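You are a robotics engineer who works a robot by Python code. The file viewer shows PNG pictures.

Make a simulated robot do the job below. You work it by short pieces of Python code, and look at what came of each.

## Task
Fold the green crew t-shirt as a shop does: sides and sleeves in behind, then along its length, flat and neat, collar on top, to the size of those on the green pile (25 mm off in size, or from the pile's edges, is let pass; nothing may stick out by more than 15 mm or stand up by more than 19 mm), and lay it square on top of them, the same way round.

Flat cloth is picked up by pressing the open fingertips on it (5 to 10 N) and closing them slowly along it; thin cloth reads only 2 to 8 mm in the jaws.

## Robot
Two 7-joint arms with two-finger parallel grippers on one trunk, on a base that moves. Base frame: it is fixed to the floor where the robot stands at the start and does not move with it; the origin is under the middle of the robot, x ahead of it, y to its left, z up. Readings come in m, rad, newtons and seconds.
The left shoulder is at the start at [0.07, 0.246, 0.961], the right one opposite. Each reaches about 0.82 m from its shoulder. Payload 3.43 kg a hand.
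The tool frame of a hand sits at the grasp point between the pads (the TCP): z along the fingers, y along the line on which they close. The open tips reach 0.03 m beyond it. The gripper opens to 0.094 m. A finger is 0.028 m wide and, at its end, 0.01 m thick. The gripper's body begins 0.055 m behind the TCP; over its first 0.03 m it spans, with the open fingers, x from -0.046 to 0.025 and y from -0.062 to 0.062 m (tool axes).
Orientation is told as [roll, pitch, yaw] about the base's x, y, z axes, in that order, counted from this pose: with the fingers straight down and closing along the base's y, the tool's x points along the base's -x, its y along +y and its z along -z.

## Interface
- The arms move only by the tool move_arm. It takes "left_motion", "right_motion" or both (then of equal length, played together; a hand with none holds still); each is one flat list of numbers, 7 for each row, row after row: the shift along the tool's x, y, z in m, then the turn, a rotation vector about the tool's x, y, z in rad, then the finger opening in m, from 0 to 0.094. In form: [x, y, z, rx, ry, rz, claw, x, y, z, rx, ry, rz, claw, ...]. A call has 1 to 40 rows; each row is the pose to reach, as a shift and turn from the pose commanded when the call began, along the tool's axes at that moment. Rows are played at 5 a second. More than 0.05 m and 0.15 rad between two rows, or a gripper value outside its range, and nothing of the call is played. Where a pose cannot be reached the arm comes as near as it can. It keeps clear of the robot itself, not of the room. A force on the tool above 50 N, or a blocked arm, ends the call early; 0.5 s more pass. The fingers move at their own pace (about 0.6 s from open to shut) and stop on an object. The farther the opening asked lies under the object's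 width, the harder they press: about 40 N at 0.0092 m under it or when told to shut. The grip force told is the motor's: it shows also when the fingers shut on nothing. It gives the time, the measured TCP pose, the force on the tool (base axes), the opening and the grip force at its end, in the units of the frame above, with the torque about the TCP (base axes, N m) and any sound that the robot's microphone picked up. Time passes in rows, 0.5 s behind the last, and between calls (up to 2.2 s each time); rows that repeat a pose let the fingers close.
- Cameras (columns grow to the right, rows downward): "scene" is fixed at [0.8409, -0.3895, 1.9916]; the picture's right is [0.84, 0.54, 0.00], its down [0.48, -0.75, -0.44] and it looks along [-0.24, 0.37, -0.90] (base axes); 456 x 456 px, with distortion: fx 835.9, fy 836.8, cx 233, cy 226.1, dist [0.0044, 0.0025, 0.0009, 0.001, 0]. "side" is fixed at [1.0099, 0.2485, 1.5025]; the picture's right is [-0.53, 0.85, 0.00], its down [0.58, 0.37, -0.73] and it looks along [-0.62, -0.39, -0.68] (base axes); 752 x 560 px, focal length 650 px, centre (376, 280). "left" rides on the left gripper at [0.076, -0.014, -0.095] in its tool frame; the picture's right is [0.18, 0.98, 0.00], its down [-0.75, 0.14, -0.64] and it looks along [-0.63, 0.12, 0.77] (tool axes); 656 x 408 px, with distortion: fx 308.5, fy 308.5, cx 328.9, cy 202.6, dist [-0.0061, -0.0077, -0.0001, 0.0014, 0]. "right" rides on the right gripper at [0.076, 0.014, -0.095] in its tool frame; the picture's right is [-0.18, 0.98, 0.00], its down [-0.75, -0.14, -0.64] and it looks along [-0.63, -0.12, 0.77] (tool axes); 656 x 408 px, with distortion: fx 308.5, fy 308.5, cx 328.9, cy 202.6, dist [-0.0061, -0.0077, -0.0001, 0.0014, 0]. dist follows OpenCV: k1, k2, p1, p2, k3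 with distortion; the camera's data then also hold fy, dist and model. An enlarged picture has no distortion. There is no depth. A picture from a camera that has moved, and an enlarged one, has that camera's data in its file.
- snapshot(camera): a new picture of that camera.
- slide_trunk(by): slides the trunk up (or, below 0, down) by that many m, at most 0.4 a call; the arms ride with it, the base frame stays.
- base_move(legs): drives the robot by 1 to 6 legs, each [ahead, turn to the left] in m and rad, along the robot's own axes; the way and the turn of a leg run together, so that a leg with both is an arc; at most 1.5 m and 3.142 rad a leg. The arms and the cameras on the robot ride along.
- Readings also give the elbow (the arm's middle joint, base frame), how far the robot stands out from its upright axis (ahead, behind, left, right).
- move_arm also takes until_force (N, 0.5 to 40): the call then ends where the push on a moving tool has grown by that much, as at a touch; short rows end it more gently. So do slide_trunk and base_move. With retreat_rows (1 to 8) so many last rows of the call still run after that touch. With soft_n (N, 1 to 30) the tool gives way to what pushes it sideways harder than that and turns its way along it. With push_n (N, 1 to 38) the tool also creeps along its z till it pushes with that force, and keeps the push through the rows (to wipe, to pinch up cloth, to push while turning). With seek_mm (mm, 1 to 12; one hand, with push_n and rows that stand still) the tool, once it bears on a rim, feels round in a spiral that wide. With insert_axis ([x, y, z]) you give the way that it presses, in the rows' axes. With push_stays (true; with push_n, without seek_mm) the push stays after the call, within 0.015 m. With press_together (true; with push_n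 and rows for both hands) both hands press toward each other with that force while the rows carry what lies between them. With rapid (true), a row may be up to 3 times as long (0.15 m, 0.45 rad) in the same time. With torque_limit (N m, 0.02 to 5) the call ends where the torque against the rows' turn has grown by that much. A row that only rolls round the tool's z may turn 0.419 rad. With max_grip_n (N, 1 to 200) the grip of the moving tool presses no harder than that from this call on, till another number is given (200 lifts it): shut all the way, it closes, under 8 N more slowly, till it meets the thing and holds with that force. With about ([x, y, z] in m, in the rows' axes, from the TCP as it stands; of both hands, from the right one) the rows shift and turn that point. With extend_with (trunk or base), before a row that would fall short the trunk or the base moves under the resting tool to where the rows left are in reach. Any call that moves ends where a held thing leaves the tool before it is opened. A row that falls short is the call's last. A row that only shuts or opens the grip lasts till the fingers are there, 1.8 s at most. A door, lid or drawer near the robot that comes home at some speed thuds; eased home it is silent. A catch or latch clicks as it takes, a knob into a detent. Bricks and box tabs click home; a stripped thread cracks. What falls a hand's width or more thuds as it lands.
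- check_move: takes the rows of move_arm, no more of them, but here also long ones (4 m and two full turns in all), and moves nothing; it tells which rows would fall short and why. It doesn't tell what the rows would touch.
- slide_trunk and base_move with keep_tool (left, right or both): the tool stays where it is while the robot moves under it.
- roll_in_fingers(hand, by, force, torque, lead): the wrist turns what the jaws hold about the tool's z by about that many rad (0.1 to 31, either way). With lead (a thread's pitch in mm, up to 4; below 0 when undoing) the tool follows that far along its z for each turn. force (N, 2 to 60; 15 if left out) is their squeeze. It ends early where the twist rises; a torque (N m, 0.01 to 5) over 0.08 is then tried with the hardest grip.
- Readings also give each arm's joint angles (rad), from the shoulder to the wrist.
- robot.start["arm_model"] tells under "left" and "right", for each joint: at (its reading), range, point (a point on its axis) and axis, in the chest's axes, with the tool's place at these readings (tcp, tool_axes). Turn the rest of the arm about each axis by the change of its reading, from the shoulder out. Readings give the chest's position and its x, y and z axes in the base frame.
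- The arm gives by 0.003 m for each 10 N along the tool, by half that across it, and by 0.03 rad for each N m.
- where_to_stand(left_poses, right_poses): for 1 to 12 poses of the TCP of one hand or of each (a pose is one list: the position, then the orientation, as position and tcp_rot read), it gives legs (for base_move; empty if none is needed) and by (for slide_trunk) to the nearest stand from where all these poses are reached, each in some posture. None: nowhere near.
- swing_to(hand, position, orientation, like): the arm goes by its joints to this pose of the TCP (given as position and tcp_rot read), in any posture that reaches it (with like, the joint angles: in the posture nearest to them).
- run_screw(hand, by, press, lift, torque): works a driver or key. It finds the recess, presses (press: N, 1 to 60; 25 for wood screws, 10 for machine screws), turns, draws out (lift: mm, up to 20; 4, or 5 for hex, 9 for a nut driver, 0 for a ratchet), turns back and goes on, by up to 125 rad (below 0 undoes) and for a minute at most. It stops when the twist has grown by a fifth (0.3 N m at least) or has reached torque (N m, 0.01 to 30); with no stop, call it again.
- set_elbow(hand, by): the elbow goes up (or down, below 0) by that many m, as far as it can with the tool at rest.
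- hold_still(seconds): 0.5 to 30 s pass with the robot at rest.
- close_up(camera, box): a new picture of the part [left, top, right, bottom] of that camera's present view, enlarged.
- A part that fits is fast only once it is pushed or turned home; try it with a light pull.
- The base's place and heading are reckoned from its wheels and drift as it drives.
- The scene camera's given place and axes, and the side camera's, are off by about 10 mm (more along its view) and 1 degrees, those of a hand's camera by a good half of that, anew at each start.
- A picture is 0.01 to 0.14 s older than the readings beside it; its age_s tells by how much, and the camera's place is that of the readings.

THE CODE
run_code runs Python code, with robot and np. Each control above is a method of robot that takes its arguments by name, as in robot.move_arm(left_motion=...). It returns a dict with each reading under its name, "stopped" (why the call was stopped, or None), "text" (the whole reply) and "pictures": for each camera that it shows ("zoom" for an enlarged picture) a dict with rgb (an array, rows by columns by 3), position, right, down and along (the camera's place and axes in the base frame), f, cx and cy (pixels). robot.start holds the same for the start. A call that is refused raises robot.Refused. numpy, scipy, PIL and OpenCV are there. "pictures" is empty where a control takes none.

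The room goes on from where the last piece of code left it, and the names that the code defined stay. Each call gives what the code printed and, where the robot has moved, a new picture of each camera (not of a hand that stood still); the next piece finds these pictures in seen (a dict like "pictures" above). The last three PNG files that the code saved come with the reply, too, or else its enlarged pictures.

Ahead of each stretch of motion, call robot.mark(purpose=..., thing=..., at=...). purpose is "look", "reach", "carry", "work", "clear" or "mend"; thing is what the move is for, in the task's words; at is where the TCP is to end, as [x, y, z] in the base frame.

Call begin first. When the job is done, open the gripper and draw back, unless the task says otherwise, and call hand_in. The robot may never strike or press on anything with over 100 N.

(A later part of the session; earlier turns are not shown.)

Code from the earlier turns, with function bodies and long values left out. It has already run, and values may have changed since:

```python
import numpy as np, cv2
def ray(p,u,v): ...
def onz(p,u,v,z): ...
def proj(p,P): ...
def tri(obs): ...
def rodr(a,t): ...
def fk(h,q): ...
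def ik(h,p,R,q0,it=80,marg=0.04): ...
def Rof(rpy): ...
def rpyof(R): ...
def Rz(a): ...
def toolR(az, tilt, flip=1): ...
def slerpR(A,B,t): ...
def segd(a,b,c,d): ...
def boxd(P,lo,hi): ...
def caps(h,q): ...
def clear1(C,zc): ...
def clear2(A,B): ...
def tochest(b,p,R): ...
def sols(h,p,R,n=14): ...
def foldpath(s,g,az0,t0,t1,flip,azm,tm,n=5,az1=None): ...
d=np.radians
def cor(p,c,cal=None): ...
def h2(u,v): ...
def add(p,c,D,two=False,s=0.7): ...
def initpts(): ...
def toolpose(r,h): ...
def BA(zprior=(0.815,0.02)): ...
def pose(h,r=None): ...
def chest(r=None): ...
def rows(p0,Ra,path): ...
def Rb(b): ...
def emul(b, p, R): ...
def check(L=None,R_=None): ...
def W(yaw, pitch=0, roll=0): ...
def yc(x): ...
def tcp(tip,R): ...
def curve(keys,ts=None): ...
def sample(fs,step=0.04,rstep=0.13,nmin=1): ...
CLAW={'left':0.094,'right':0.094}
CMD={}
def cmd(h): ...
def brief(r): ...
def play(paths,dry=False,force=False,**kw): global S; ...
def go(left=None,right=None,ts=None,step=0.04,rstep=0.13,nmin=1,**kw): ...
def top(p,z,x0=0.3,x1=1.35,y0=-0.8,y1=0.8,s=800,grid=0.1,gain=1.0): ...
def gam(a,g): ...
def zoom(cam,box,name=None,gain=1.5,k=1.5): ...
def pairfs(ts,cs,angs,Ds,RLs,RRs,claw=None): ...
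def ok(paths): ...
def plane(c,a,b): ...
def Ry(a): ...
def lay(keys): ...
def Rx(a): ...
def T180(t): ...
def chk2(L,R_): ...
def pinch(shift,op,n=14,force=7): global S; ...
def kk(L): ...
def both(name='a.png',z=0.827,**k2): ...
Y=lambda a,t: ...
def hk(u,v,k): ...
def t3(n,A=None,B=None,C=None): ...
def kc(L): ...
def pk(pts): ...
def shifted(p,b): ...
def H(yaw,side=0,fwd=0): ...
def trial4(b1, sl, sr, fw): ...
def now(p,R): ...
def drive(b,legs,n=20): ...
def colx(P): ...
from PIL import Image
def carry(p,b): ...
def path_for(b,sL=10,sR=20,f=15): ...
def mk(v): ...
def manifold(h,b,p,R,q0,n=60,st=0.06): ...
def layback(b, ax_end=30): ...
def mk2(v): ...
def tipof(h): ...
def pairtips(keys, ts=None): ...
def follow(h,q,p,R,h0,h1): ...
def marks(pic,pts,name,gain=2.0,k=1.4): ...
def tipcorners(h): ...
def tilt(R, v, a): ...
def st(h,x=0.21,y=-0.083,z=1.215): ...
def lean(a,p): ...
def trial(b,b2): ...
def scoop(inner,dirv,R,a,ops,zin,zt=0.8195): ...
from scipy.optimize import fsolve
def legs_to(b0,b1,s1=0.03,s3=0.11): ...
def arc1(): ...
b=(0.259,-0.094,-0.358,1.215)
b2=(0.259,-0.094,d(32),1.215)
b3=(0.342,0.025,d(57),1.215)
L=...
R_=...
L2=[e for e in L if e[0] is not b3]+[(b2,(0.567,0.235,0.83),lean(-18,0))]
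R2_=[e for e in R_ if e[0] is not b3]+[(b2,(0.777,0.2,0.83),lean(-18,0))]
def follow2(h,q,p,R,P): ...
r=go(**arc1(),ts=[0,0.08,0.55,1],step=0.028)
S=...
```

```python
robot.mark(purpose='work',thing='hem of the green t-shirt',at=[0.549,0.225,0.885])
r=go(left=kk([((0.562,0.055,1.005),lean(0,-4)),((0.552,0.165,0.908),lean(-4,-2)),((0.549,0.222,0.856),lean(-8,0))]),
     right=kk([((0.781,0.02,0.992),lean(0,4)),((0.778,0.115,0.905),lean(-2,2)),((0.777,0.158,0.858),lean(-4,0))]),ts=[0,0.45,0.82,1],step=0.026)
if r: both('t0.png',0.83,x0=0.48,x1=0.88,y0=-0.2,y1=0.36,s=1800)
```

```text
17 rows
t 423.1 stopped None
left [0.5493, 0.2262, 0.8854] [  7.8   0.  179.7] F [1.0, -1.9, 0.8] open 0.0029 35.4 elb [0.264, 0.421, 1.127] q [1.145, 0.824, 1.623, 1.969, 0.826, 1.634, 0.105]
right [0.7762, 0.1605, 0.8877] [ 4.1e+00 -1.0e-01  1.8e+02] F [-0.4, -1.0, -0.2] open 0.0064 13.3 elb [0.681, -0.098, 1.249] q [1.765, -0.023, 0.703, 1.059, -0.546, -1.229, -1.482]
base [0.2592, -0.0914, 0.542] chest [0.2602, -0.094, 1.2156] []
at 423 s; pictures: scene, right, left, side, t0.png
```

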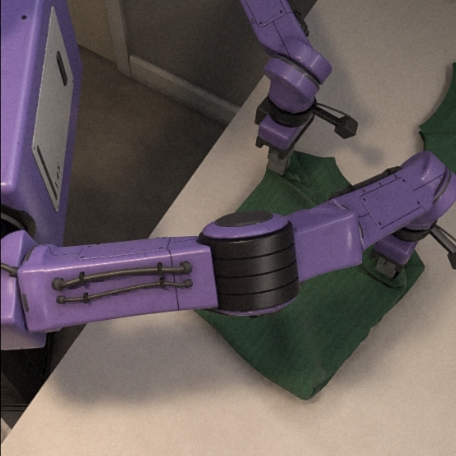

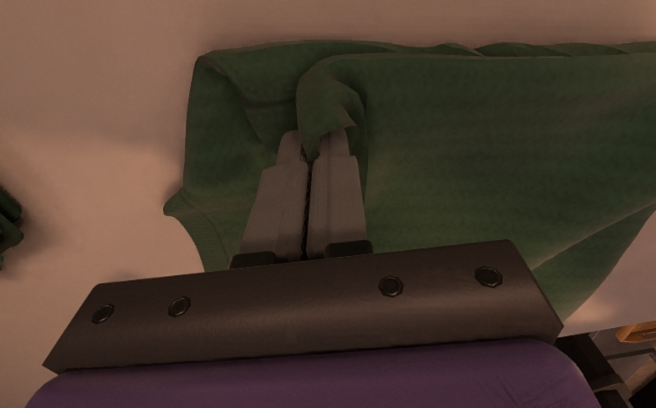

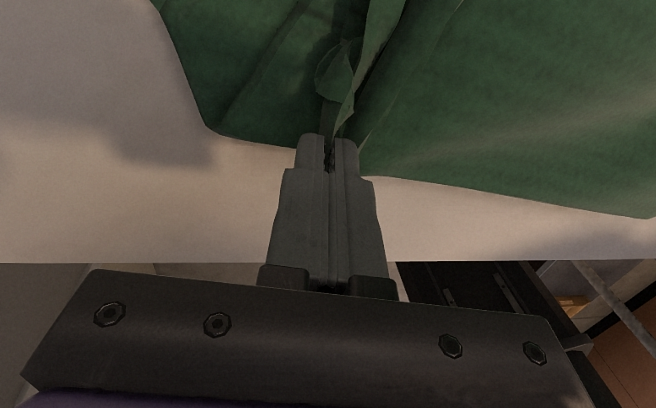

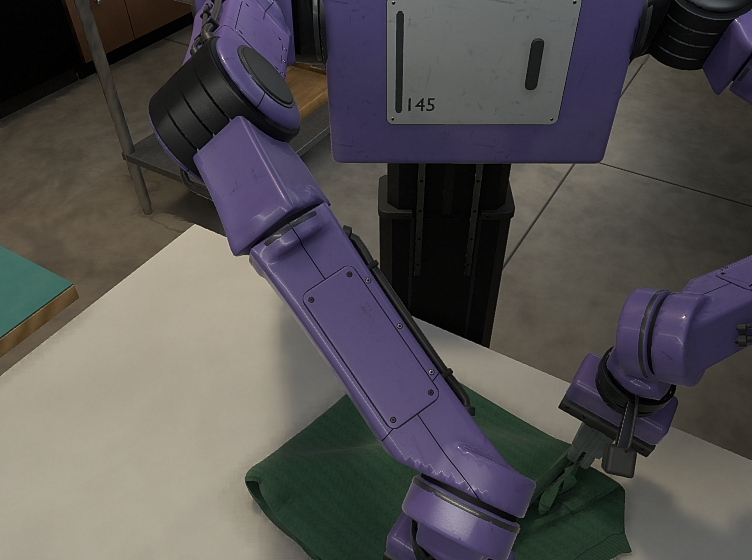

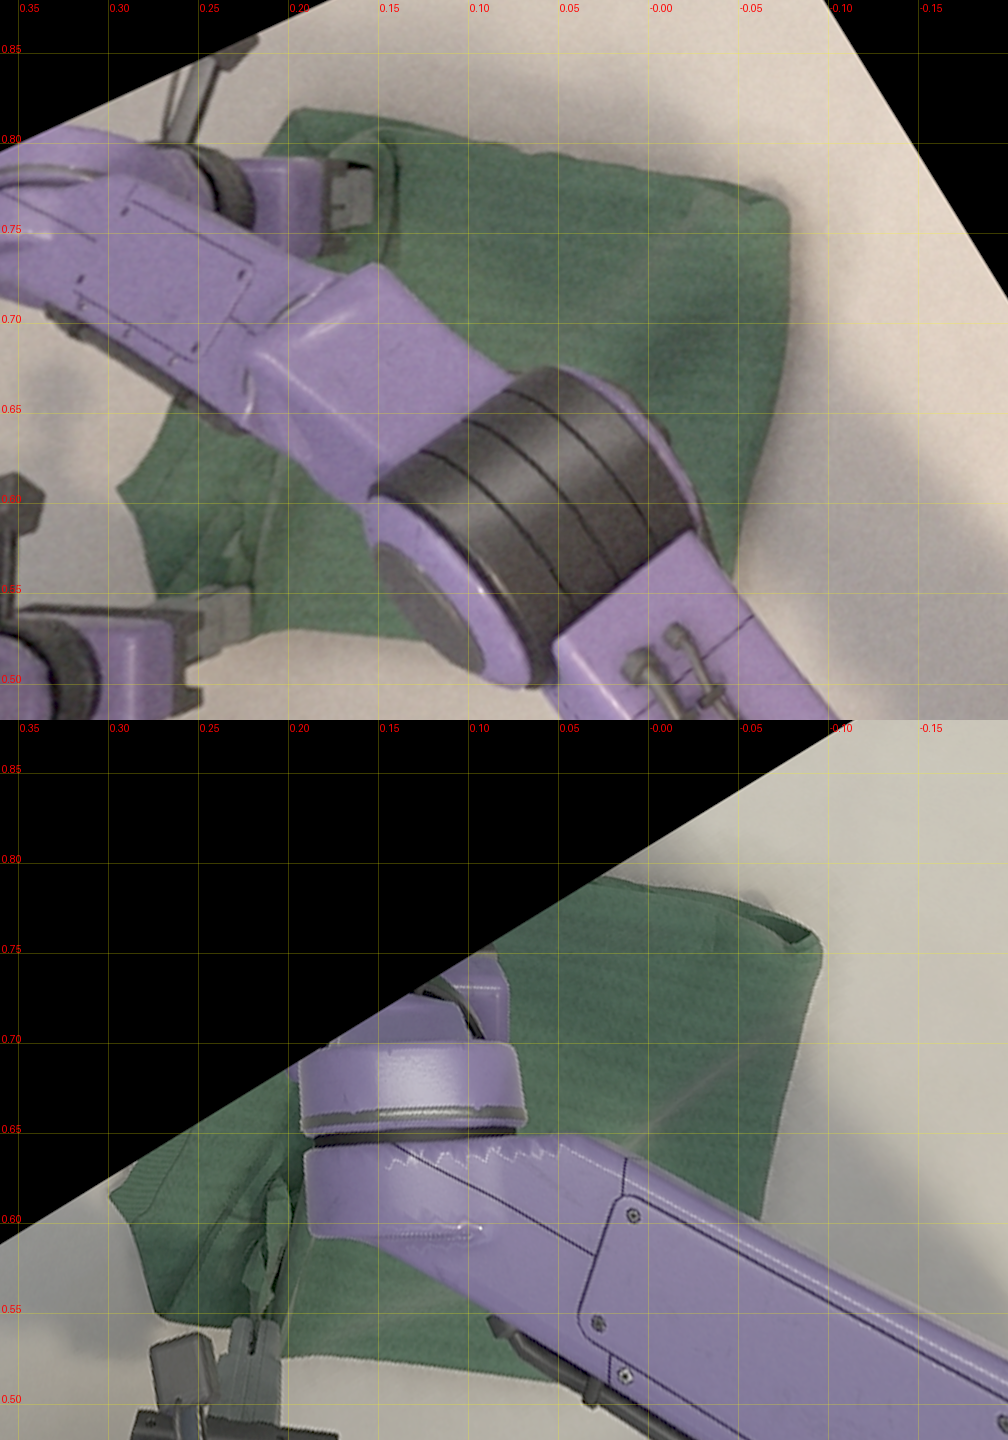

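```python
u=np.array([0.16,0.987,0]);Z=np.array([0,0,1.])
pl0=np.array([0.549,0.222,0]);pr0=np.array([0.777,0.158,0])
seq=[(0.001,0.848,0.0,0.0),(0.002,0.842,0.0,0.0),(0.002,0.842,0.025,0.018),(0.002,0.842,0.05,0.028),(0.004,0.839,0.054,0.03),(0.016,0.839,0.048,0.03),(0.030,0.839,0.04,0.03),(0.044,0.839,0.034,0.03),(0.056,0.841,0.03,0.03),(0.063,0.853,0.036,0.04),(0.06,0.872,0.055,0.06),(0.05,0.888,0.075,0.08)]
pa={'left':[],'right':[]}
for i,(s,z,cr_,cl_) in enumerate(seq):
    f=min(1,i/4);Rl=H(180-9*f,-8+8*f,0);Rr=H(180-9*f,-4+6*f,2*f)
    pa['left'].append((tcp(pl0+u*s*0.7+Z*(z-0.002),Rl),Rl,cl_));pa['right'].append((tcp(pr0+u*s+Z*z,Rr),Rr,cr_))
robot.mark(purpose='work',thing='hem of the green t-shirt',at=[float(v) for v in pa['left'][-1][0]])
r=play(pa)
if r:
    b0=(*S['base position'][:2],S['base heading']) if 'base position' in S else (0.259,-0.0914,0.542)
    print([k for k in S if 'base' in k or 'head' in k])
    lg=legs_to((0.260,-0.093,0.542),(0.425,0.095,d(18)));print(lg)
    P=drive((0.260,-0.093,0.542),lg[:2],15)
    print([follow2(h,np.array(S[h+'_joint angles']),*pose(h),P) for h in('left','right')])
    both('t0.png',0.83,x0=0.48,x1=0.88,y0=-0.2,y1=0.36,s=1800)
```

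```text
12 rows
t 426.3 stopped None
left [0.5548, 0.2566, 0.9158] [ 1.00e-01 -1.00e-01  1.71e+02] F [0.5, -0.1, -0.6] open 0.0795 0.0 elb [0.27, 0.427, 1.155] q [1.285, 0.834, 1.564, 1.984, 0.771, 1.744, -0.07]
right [0.7839, 0.2063, 0.918] [ -2.1   1.7 171. ] F [0.0, -0.7, -0.5] open 0.0751 0.0 elb [0.668, -0.082, 1.253] q [1.778, -0.093, 0.712, 0.942, -0.499, -1.199, -1.368]
base [0.2592, -0.0914, 0.542] chest [0.2603, -0.0937, 1.2159] []
['robot x, y, heading']
[[0.03, 0.4892410521991744], [0.11642580547995, 0.0], [0.11, -0.7170817868401949]]
[('ok', array([1.29, 0.17, 1.46, 1.92, 0.68, 1.84, 0.01])), ('ok', array([ 2.51,  0.44,  0.01,  2.26, -1.06, -0.45, -0.97]))]
at 426 s; pictures: scene, right, left, side, t0.png
```

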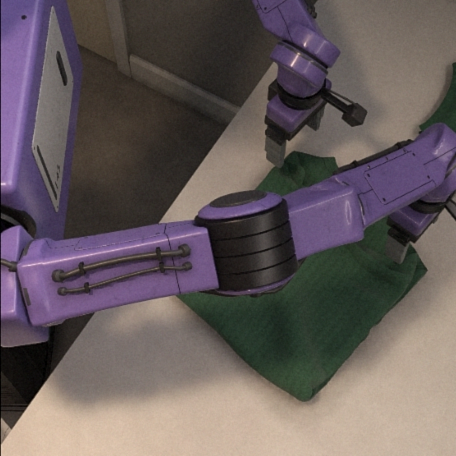

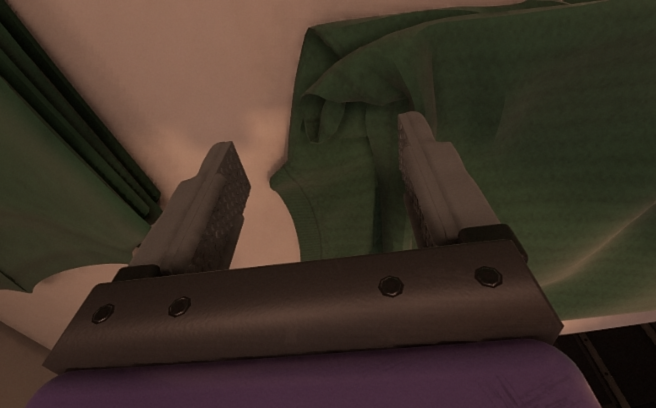

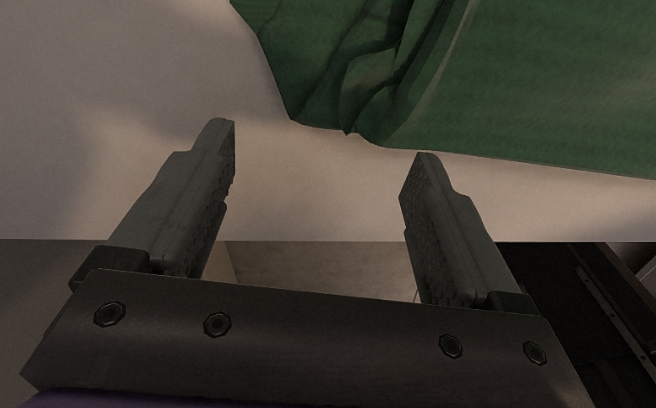

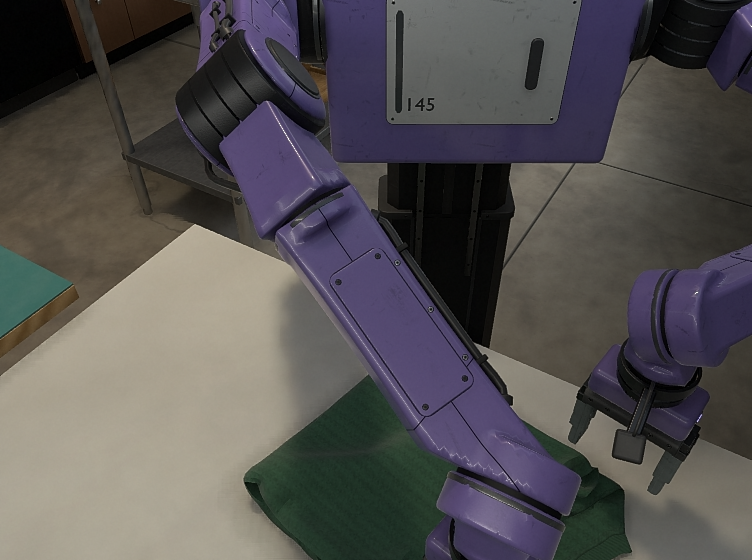

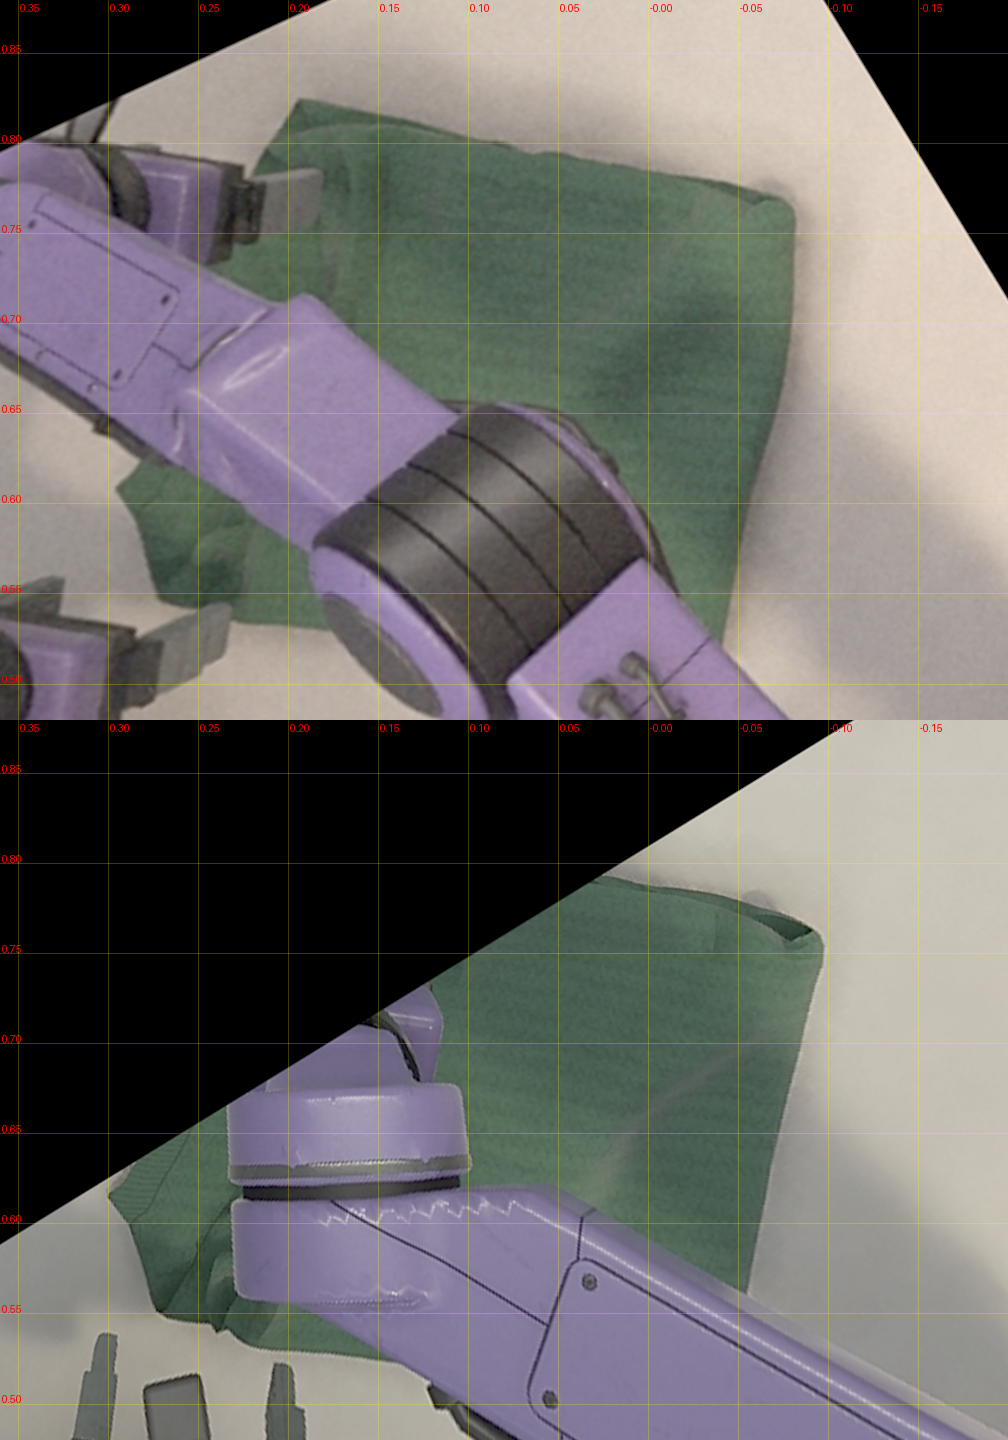

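```python
b3=(0.341,0.028,1.031,1.215);b4=(0.425,0.095,d(18),1.215)
def ride(p,R,ba,bb):
    pc,Rc=tochest(ba,np.array(p,float),R);M=Rz(bb[2]);return M@pc+np.array([bb[0],bb[1],bb[3]]),M@Rc
def plan(fe,sl,sr,xe=0.80,ft=35):
    # the pose in which the hands ride on the last leg
    Lr=ride((0.80,0.56,1.16),H(92,5,20),b4,b3);Rr=ride((0.80,0.35,1.16),H(92,12,20),b4,b3)
    L=[(b3,(0.575,0.245,0.87),H(171,-18)),(b3,(0.575,0.245,0.83),H(171,-18)),(b3,(0.575,0.21,0.83),H(171,-18)),(b3,(0.56,0.26,1.0),H(168,0,0)),(b3,*Lr),(b4,(1.05,0.598,1.13),H(90,sl,ft)),(b4,(0.93,0.598,1.0),H(90,sl,(ft+fe)/2)),(b4,(xe,0.598,0.885),H(90,sl,fe)),(b4,(0.69,0.598,0.87),H(90,sl,fe-20))]
    R_=[(b3,(0.785,0.19,0.87),H(171,-18)),(b3,(0.785,0.19,0.83),H(171,-18)),(b3,(0.785,0.16,0.83),H(171,-18)),(b3,(0.765,0.21,1.0),H(168,0,0)),(b3,*Rr),(b4,(1.05,0.388,1.13),H(90,sr,ft)),(b4,(0.93,0.388,1.0),H(90,sr,(ft+fe)/2)),(b4,(xe,0.388,0.885),H(90,sr,fe)),(b4,(0.69,0.388,0.87),H(90,sr,fe-20))]
    return L,R_
print(np.round(plan(30,5,15)[0][4][1],3),np.round(plan(30,5,15)[1][4][1],3))
for fe,sl,sr in[(35,5,15),(45,5,15),(55,5,15),(45,5,22),(35,0,8)]:
    print(fe,sl,sr,chk2(*plan(fe,sl,sr))[:400])
```

```text
[0.318 0.625 1.16 ] [0.456 0.467 1.16 ]
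35 5 15 every row is in reach
45 5 15 every row is in reach
55 5 15 right hand would fall short: row 8 (row 8: the arm would meet the robot's body; short by 0.008 m and 0.0 rad; the last pose is in reach with the trunk moved by -0.05 m; with extend_with the robot looks for a place from which the rows are in reach)
45 5 22 every row is in reach
35 0 8 every row is in reach
at 426 s; pictures: scene, side
```

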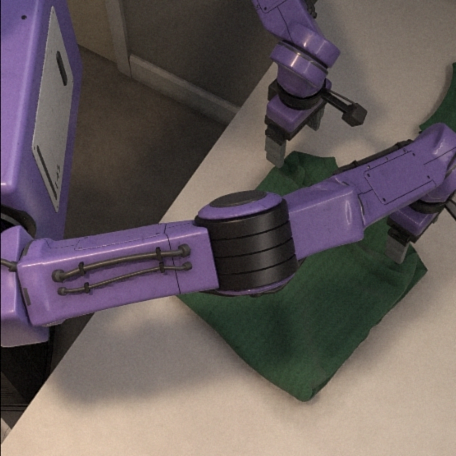

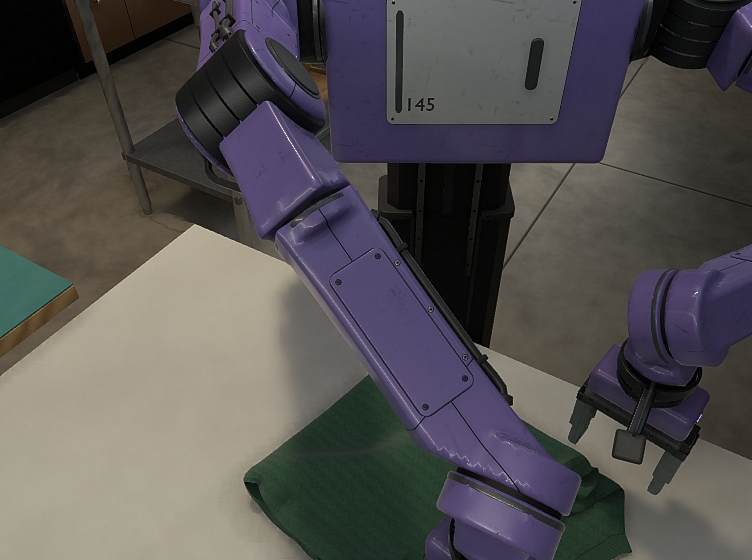

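```python
def plan2(b,fe=42,sl=5,sr=16,ft=40):
    L=[(b,(0.575,0.245,0.88),H(171,-18)),(b,(0.575,0.245,0.83),H(171,-18)),(b,(0.575,0.21,0.83),H(171,-18)),(b,(0.60,0.24,1.0),H(168,-12,-5)),(b,(0.68,0.32,1.16),H(150,-5,5)),(b,(0.85,0.52,1.17),H(112,3,22)),(b,(1.05,0.598,1.13),H(90,sl,ft)),(b,(0.93,0.598,1.0),H(90,sl,(ft+fe)/2)),(b,(0.8,0.598,0.885),H(90,sl,fe)),(b,(0.69,0.598,0.87),H(90,sl,fe-20))]
    R_=[(b,(0.785,0.19,0.88),H(171,-18)),(b,(0.785,0.19,0.83),H(171,-18)),(b,(0.785,0.16,0.83),H(171,-18)),(b,(0.805,0.185,1.0),H(168,-8,0)),(b,(0.86,0.215,1.16),H(150,3,10)),(b,(0.93,0.325,1.17),H(112,12,26)),(b,(1.05,0.388,1.13),H(90,sr,ft)),(b,(0.93,0.388,1.0),H(90,sr,(ft+fe)/2)),(b,(0.8,0.388,0.885),H(90,sr,fe)),(b,(0.69,0.388,0.87),H(90,sr,fe-20))]
    return L,R_
for x,y,h in[(0.425,0.095,18),(0.40,0.095,20),(0.38,0.095,22),(0.40,0.08,27),(0.38,0.08,27),(0.36,0.09,22)]:
    print(x,y,h,chk2(*plan2((x,y,d(h),1.215)))[:460])
```

```text
0.425 0.095 18 left hand would fall short: row 1, 2, 3, 4, 5, 6 (row 1: joint 4 at its end (1 is at the shoulder); short by 0.07 m and 0.105 rad; another posture of the arm reaches the last pose; with extend_with the robot looks for a place from which the rows are in reach)
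0.4 0.095 20 left hand would fall short: row 1, 4, 5 (row 1: joint 4 at its end (1 is at the shoulder); short by 0.031 m and 0.052 rad; another posture of the arm reaches the last pose; with extend_with the robot looks for a place from which the rows are in reach)
0.38 0.095 22 every row is in reach
0.4 0.08 27 every row is in reach
0.38 0.08 27 left hand would fall short: row 7 (row 7: the arm is stretched; short by 0.011 m and 0.017 rad; another posture of the arm reaches the last pose; with extend_with the robot looks for a place from which the rows are in reach)
0.36 0.09 22 every row is in reach
at 426 s; pictures: scene, side
```

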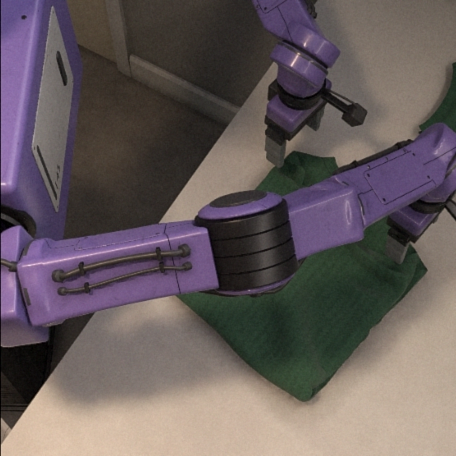

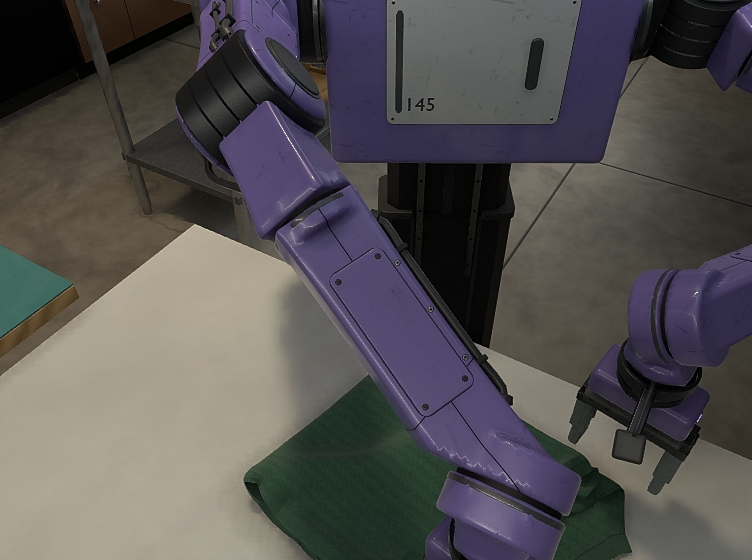

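```python
print(S['robot x, y, heading'])
b0=(0.260,-0.093,0.542);bt=(0.375,0.09,d(23))
print(chk2(*plan2((*bt,1.215)))[:300])
for s1,s3 in[(0.03,0.11),(0.02,0.08),(0.02,0.06)]:
    lg=legs_to(b0,bt,s1,s3);P=drive(b0,lg,12)
    out=[]
    for h in('left','right'):
        f=follow2(h,np.array(S[h+'_joint angles']),*pose(h),P);M,c=Rb((*bt,1.215));out.append((f,np.round(c+M@fk(h,f[1])[2][3],3)))
    print(np.round(lg,3).tolist(),round(colx(P),3),out)
```

```text
[0.2592, -0.0914, 0.542]
every row is in reach
[[0.03, 0.726], [0.085, 0.0], [0.11, -0.866]] 0.402 [(((np.float64(0.375), np.float64(0.09), np.float64(0.4)), array([1.14, 0.71, 1.44, 2.49, 0.43, 1.94, 0.61])), array([0.476, 0.581, 1.112])), (('ok', array([ 2.17,  0.1 ,  0.64,  1.92, -0.92, -0.75, -1.07])), array([ 0.773, -0.021,  1.359]))]
[[0.02, 0.633], [0.122, 0.0], [0.08, -0.774]] 0.408 [(((np.float64(0.375), np.float64(0.09), np.float64(0.4)), array([1.14, 0.71, 1.44, 2.49, 0.43, 1.94, 0.61])), array([0.476, 0.581, 1.112])), (('ok', array([ 2.18,  0.1 ,  0.64,  1.92, -0.91, -0.75, -1.08])), array([ 0.771, -0.022,  1.361]))]
[[0.02, 0.592], [0.141, 0.0], [0.06, -0.732]] 0.416 [(((np.float64(0.375), np.float64(0.09), np.float64(0.4)), array([1.14, 0.71, 1.44, 2.49, 0.43, 1.94, 0.61])), array([0.476, 0.581, 1.112])), (('ok', array([ 2.18,  0.1 ,  0.64,  1.92, -0.91, -0.74, -1.08])), array([ 0.771, -0.022,  1.361]))]
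at 426 s; pictures: scene, side
```

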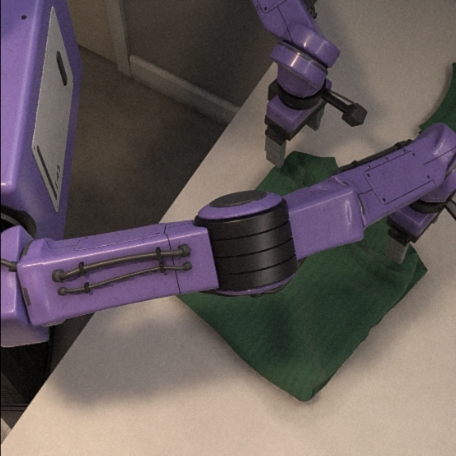

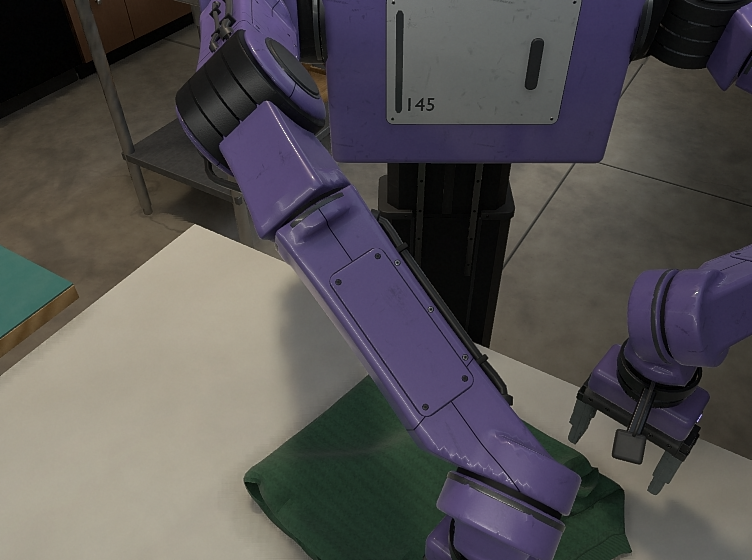

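```python
robot.mark(purpose='reach',thing='shoulders of the folded green t-shirt',at=[float(v) for v in tcp((0.582,0.245,0.887),H(171,-16))])
r=go(left=kc([((0.582,0.245,0.887),H(171,-16),0.09)]),rstep=0.1)
lg=legs_to(b0,bt,0.02,0.08);P=drive(b0,lg,12)
F=[follow2(h,np.array(S[h+'_joint angles']),*pose(h),P) for h in('left','right')];print(F)
if r and all(f[0]=='ok' for f in F):
    S=robot.base_move(legs=lg,keep_tool='both');CMD.clear();brief(S)
    both('t0.png',0.83,x0=0.48,x1=0.88,y0=-0.2,y1=0.42,s=1800)
```

```text
3 rows
t 428.2 stopped None
left [0.5814, 0.2538, 0.9152] [ 15.9   2.4 171.2] F [0.5, -1.6, 0.0] open 0.0896 0.1 elb [0.269, 0.423, 1.139] q [1.196, 0.819, 1.686, 1.806, 1.058, 1.625, -0.241]
right [0.7837, 0.2064, 0.918] [ -2.    1.7 171. ] F [-0.5, -0.8, -0.5] open 0.0751 0.0 elb [0.667, -0.082, 1.2531] q [1.778, -0.093, 0.712, 0.941, -0.497, -1.201, -1.368]
base [0.2592, -0.0914, 0.542] chest [0.2601, -0.0938, 1.2159] []
[('ok', array([1.02, 0.89, 1.6 , 2.46, 0.69, 1.58, 0.52])), ('ok', array([ 2.18,  0.1 ,  0.64,  1.92, -0.91, -0.75, -1.08]))]
t 443.2 stopped None
left [0.5797, 0.2506, 0.9149] [ 15.9   2.7 171.1] F [0.3, -1.6, -0.2] open 0.0896 0.0 elb [0.421, 0.599, 1.106] q [1.007, 0.885, 1.607, 2.456, 0.677, 1.588, 0.51]
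right [0.7818, 0.2039, 0.9176] [ -2.1   1.8 170.7] F [-0.1, -1.1, -0.4] open 0.0751 0.0 elb [0.772, -0.025, 1.358] q [2.166, 0.112, 0.649, 1.925, -0.932, -0.761, -1.056]
base [0.3737, 0.0895, 0.4] chest [0.3728, 0.0878, 1.2155] []
at 443 s; pictures: scene, left, side, t0.png
```

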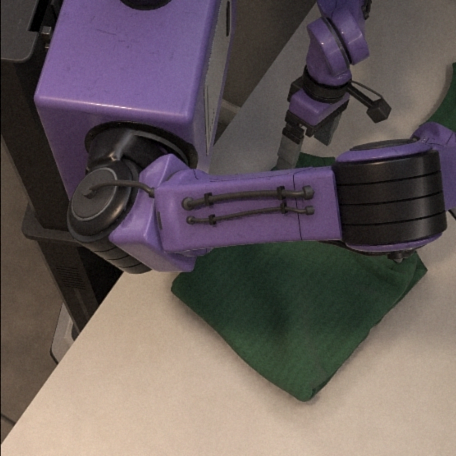

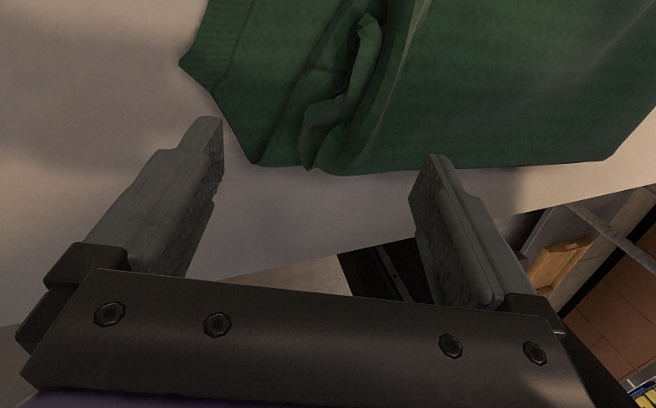

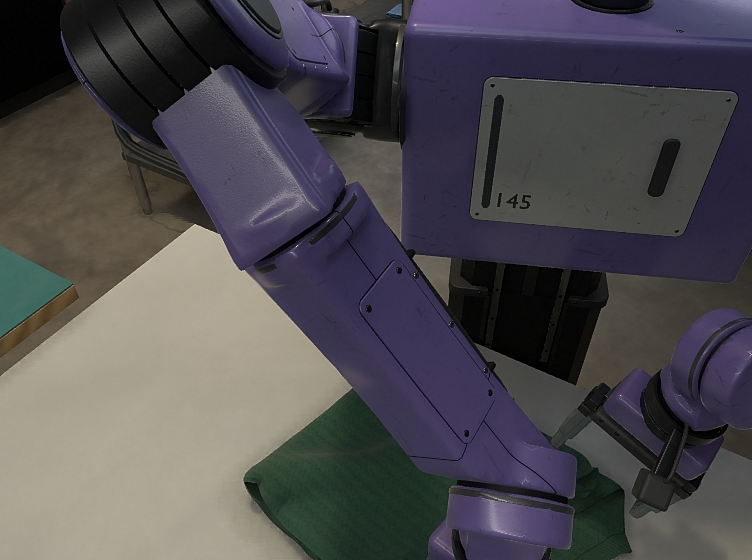

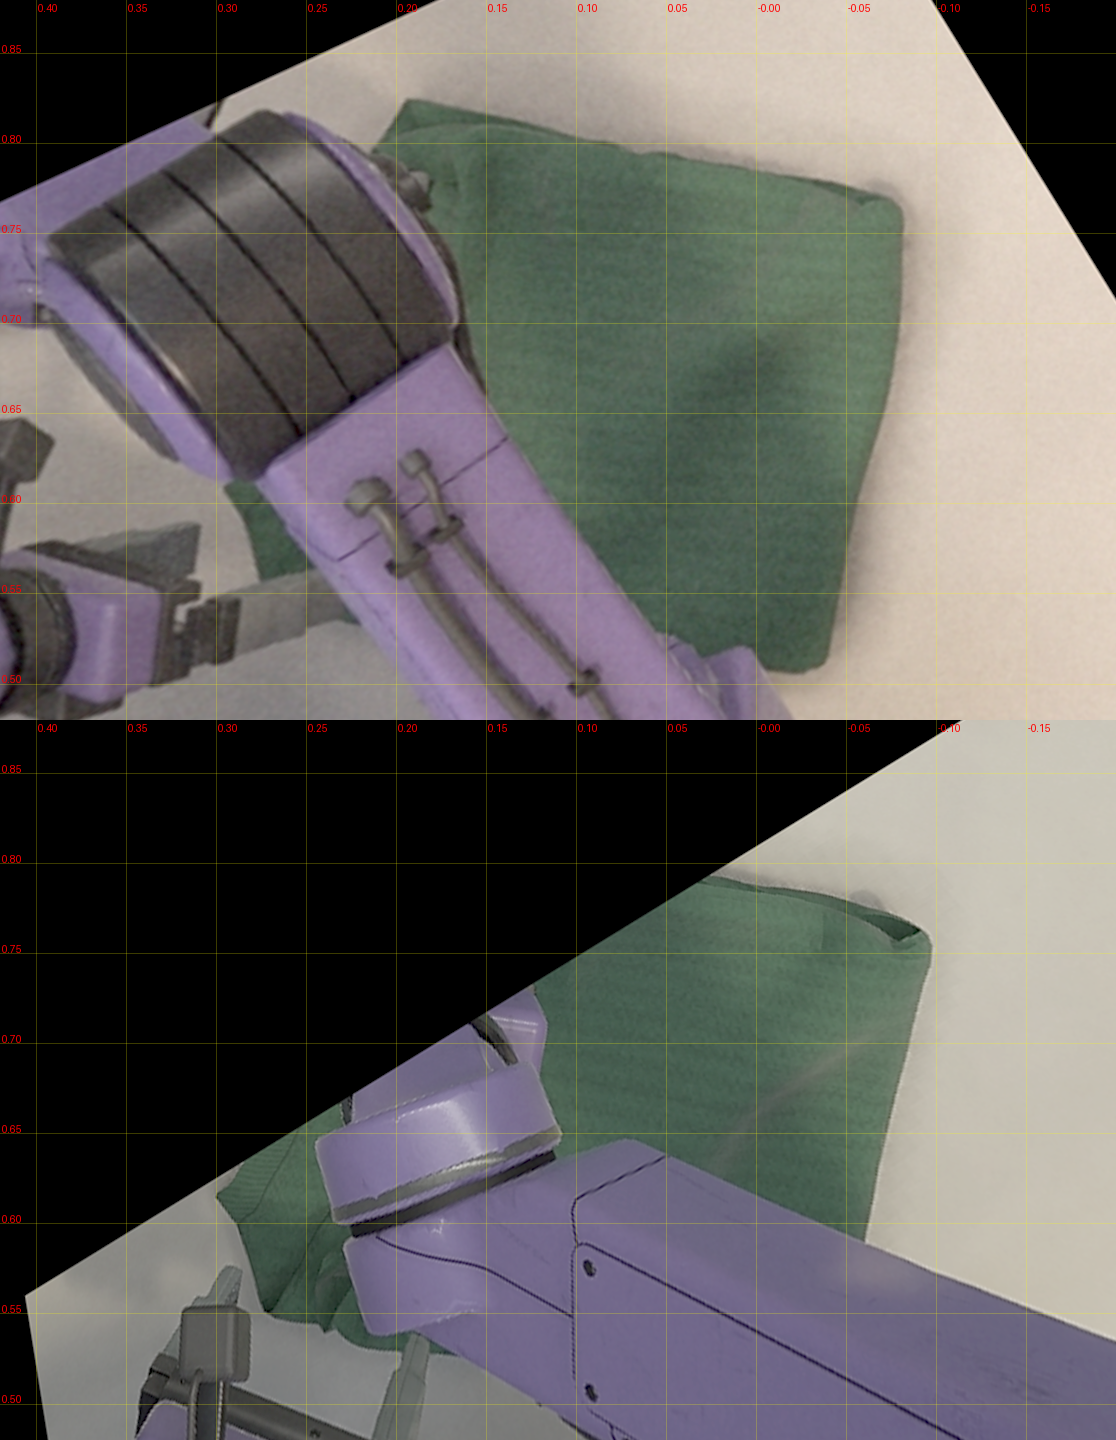

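```python
zl=zoom('left',[160,0,460,200],'z1.png',gain=2.4,k=1.7)
zr=zoom('right',[230,0,500,230],'z3.png',gain=2.4,k=1.7)
A=top(cor(zr,'right'),0.833,x0=0.70,x1=0.85,y0=0.08,y1=0.30,s=4200,grid=0.02,gain=2.2);B=top(cor(zl,'left'),0.833,x0=0.52,x1=0.67,y0=0.12,y1=0.34,s=4200,grid=0.02,gain=2.2)
I=Image.new('RGB',(A.width,A.height*2));I.paste(A,(0,0));I.paste(B,(0,A.height));I.save('a.png')
```

```text
at 443 s; pictures: z1.png, z3.png, a.png
```

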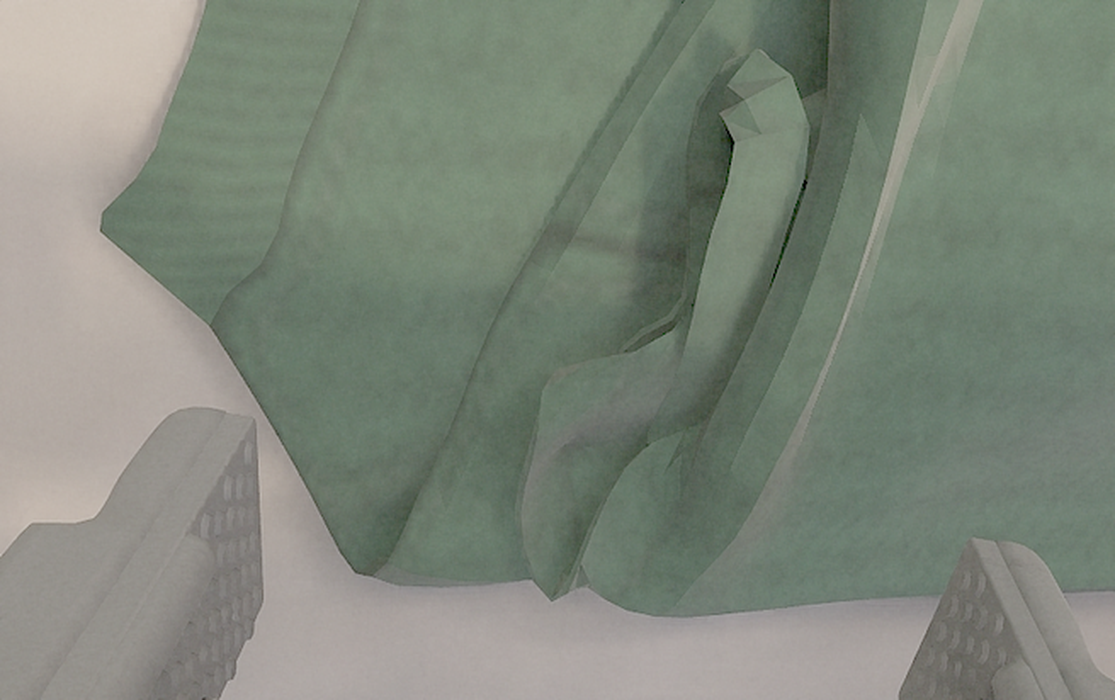

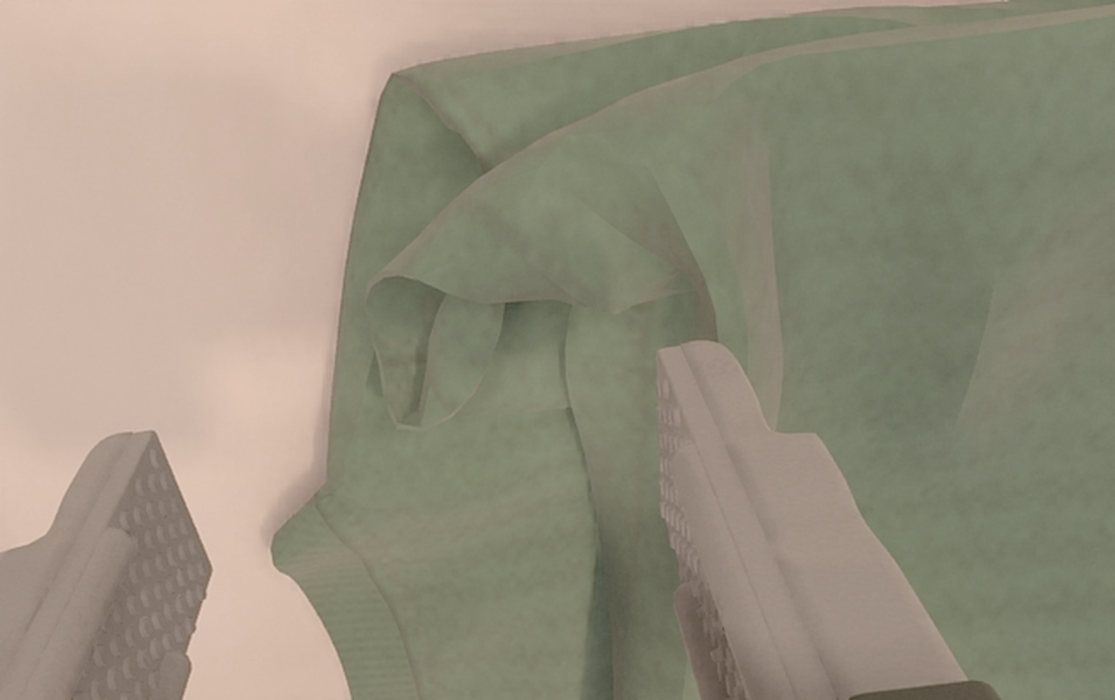

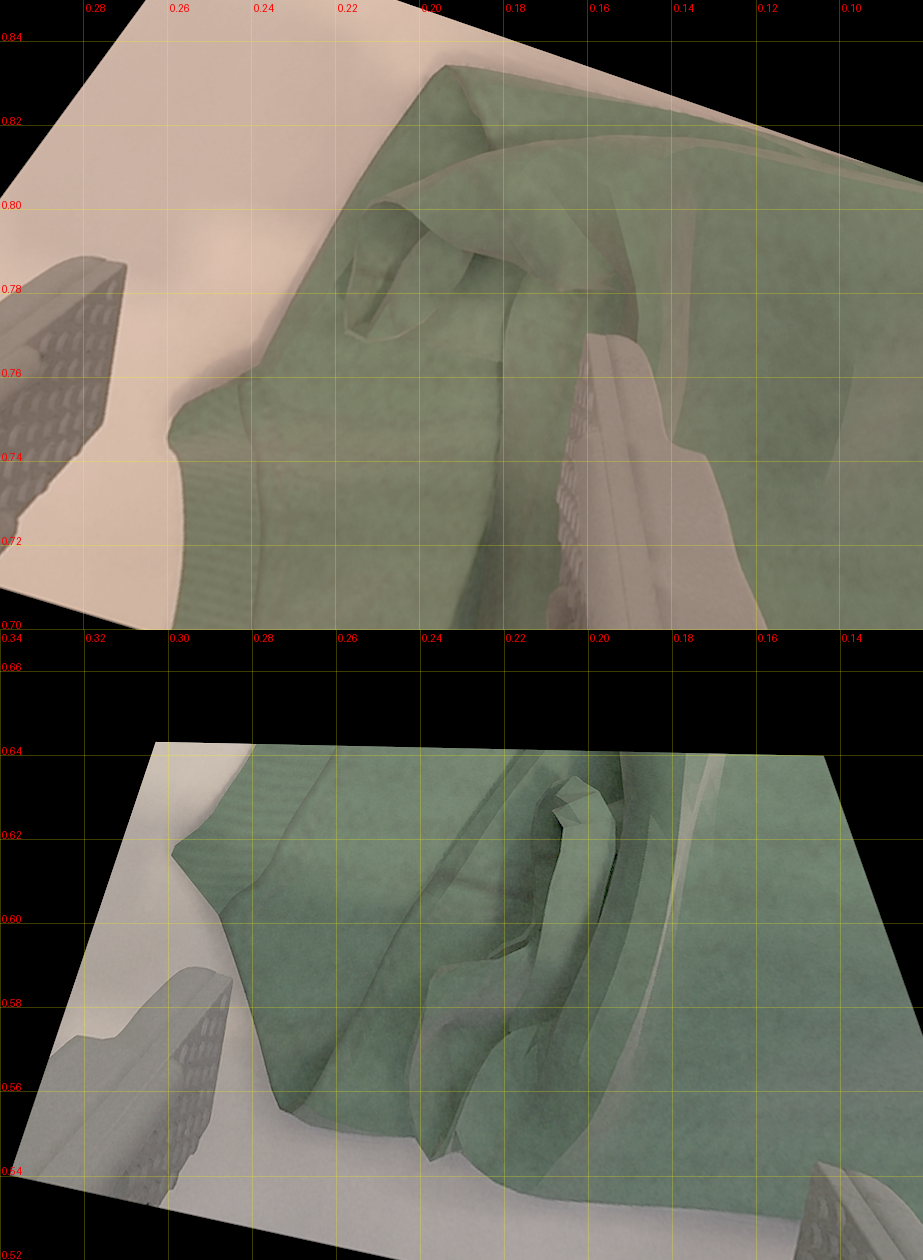

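```python
Rs=tilt(H(171),-u,18)
IL,IR=(0.560,0.197),(0.789,0.155)
def sc_(inner,ops):
    out=scoop(inner,-u,Rs,18,[max(o,0.015) for o in ops],0.829)
    return [(p,R,float(o)) for (p,R,_),o in zip(out,ops)]
aL=sc_(IL,[0.094])[0];aR=sc_(IR,[0.08])[0]
robot.mark(purpose='reach',thing='shoulders and hem of the folded green t-shirt',at=[float(v) for v in aL[0]])
r=go(left=[(aL[0]+[0,0,0.022],Rs,0.094),(aL[0]+[0,0,0.005],Rs,0.094),aL],right=[(aR[0]+[0,0,0.022],Rs,0.08),(aR[0]+[0,0,0.005],Rs,0.08),aR],ts=[0,0.6,0.87,1],step=0.014,rstep=0.08)
if r:
    zoom('left',[160,20,500,240],'z1.png',gain=2.4,k=1.3);zoom('right',[160,20,500,240],'z3.png',gain=2.4,k=1.3)
```

```text
7 rows
t 445.1 stopped None
left [0.5688, 0.2506, 0.8664] [ 18.1   0.  171.1] F [0.8, -2.0, 2.2] open 0.0934 0.1 elb [0.408, 0.595, 1.09] q [0.918, 0.892, 1.539, 2.368, 0.661, 1.473, 0.487]
right [0.7967, 0.2018, 0.864] [ 18.   0. 171.] F [-0.7, -0.5, 1.0] open 0.078 0.0 elb [0.776, 0.032, 1.29] q [1.915, -0.066, 0.625, 1.538, -0.6, -1.189, -1.145]
base [0.3737, 0.0895, 0.4] chest [0.3727, 0.0878, 1.2156] []
at 445 s; pictures: scene, right, left, side, z1.png, z3.png
```

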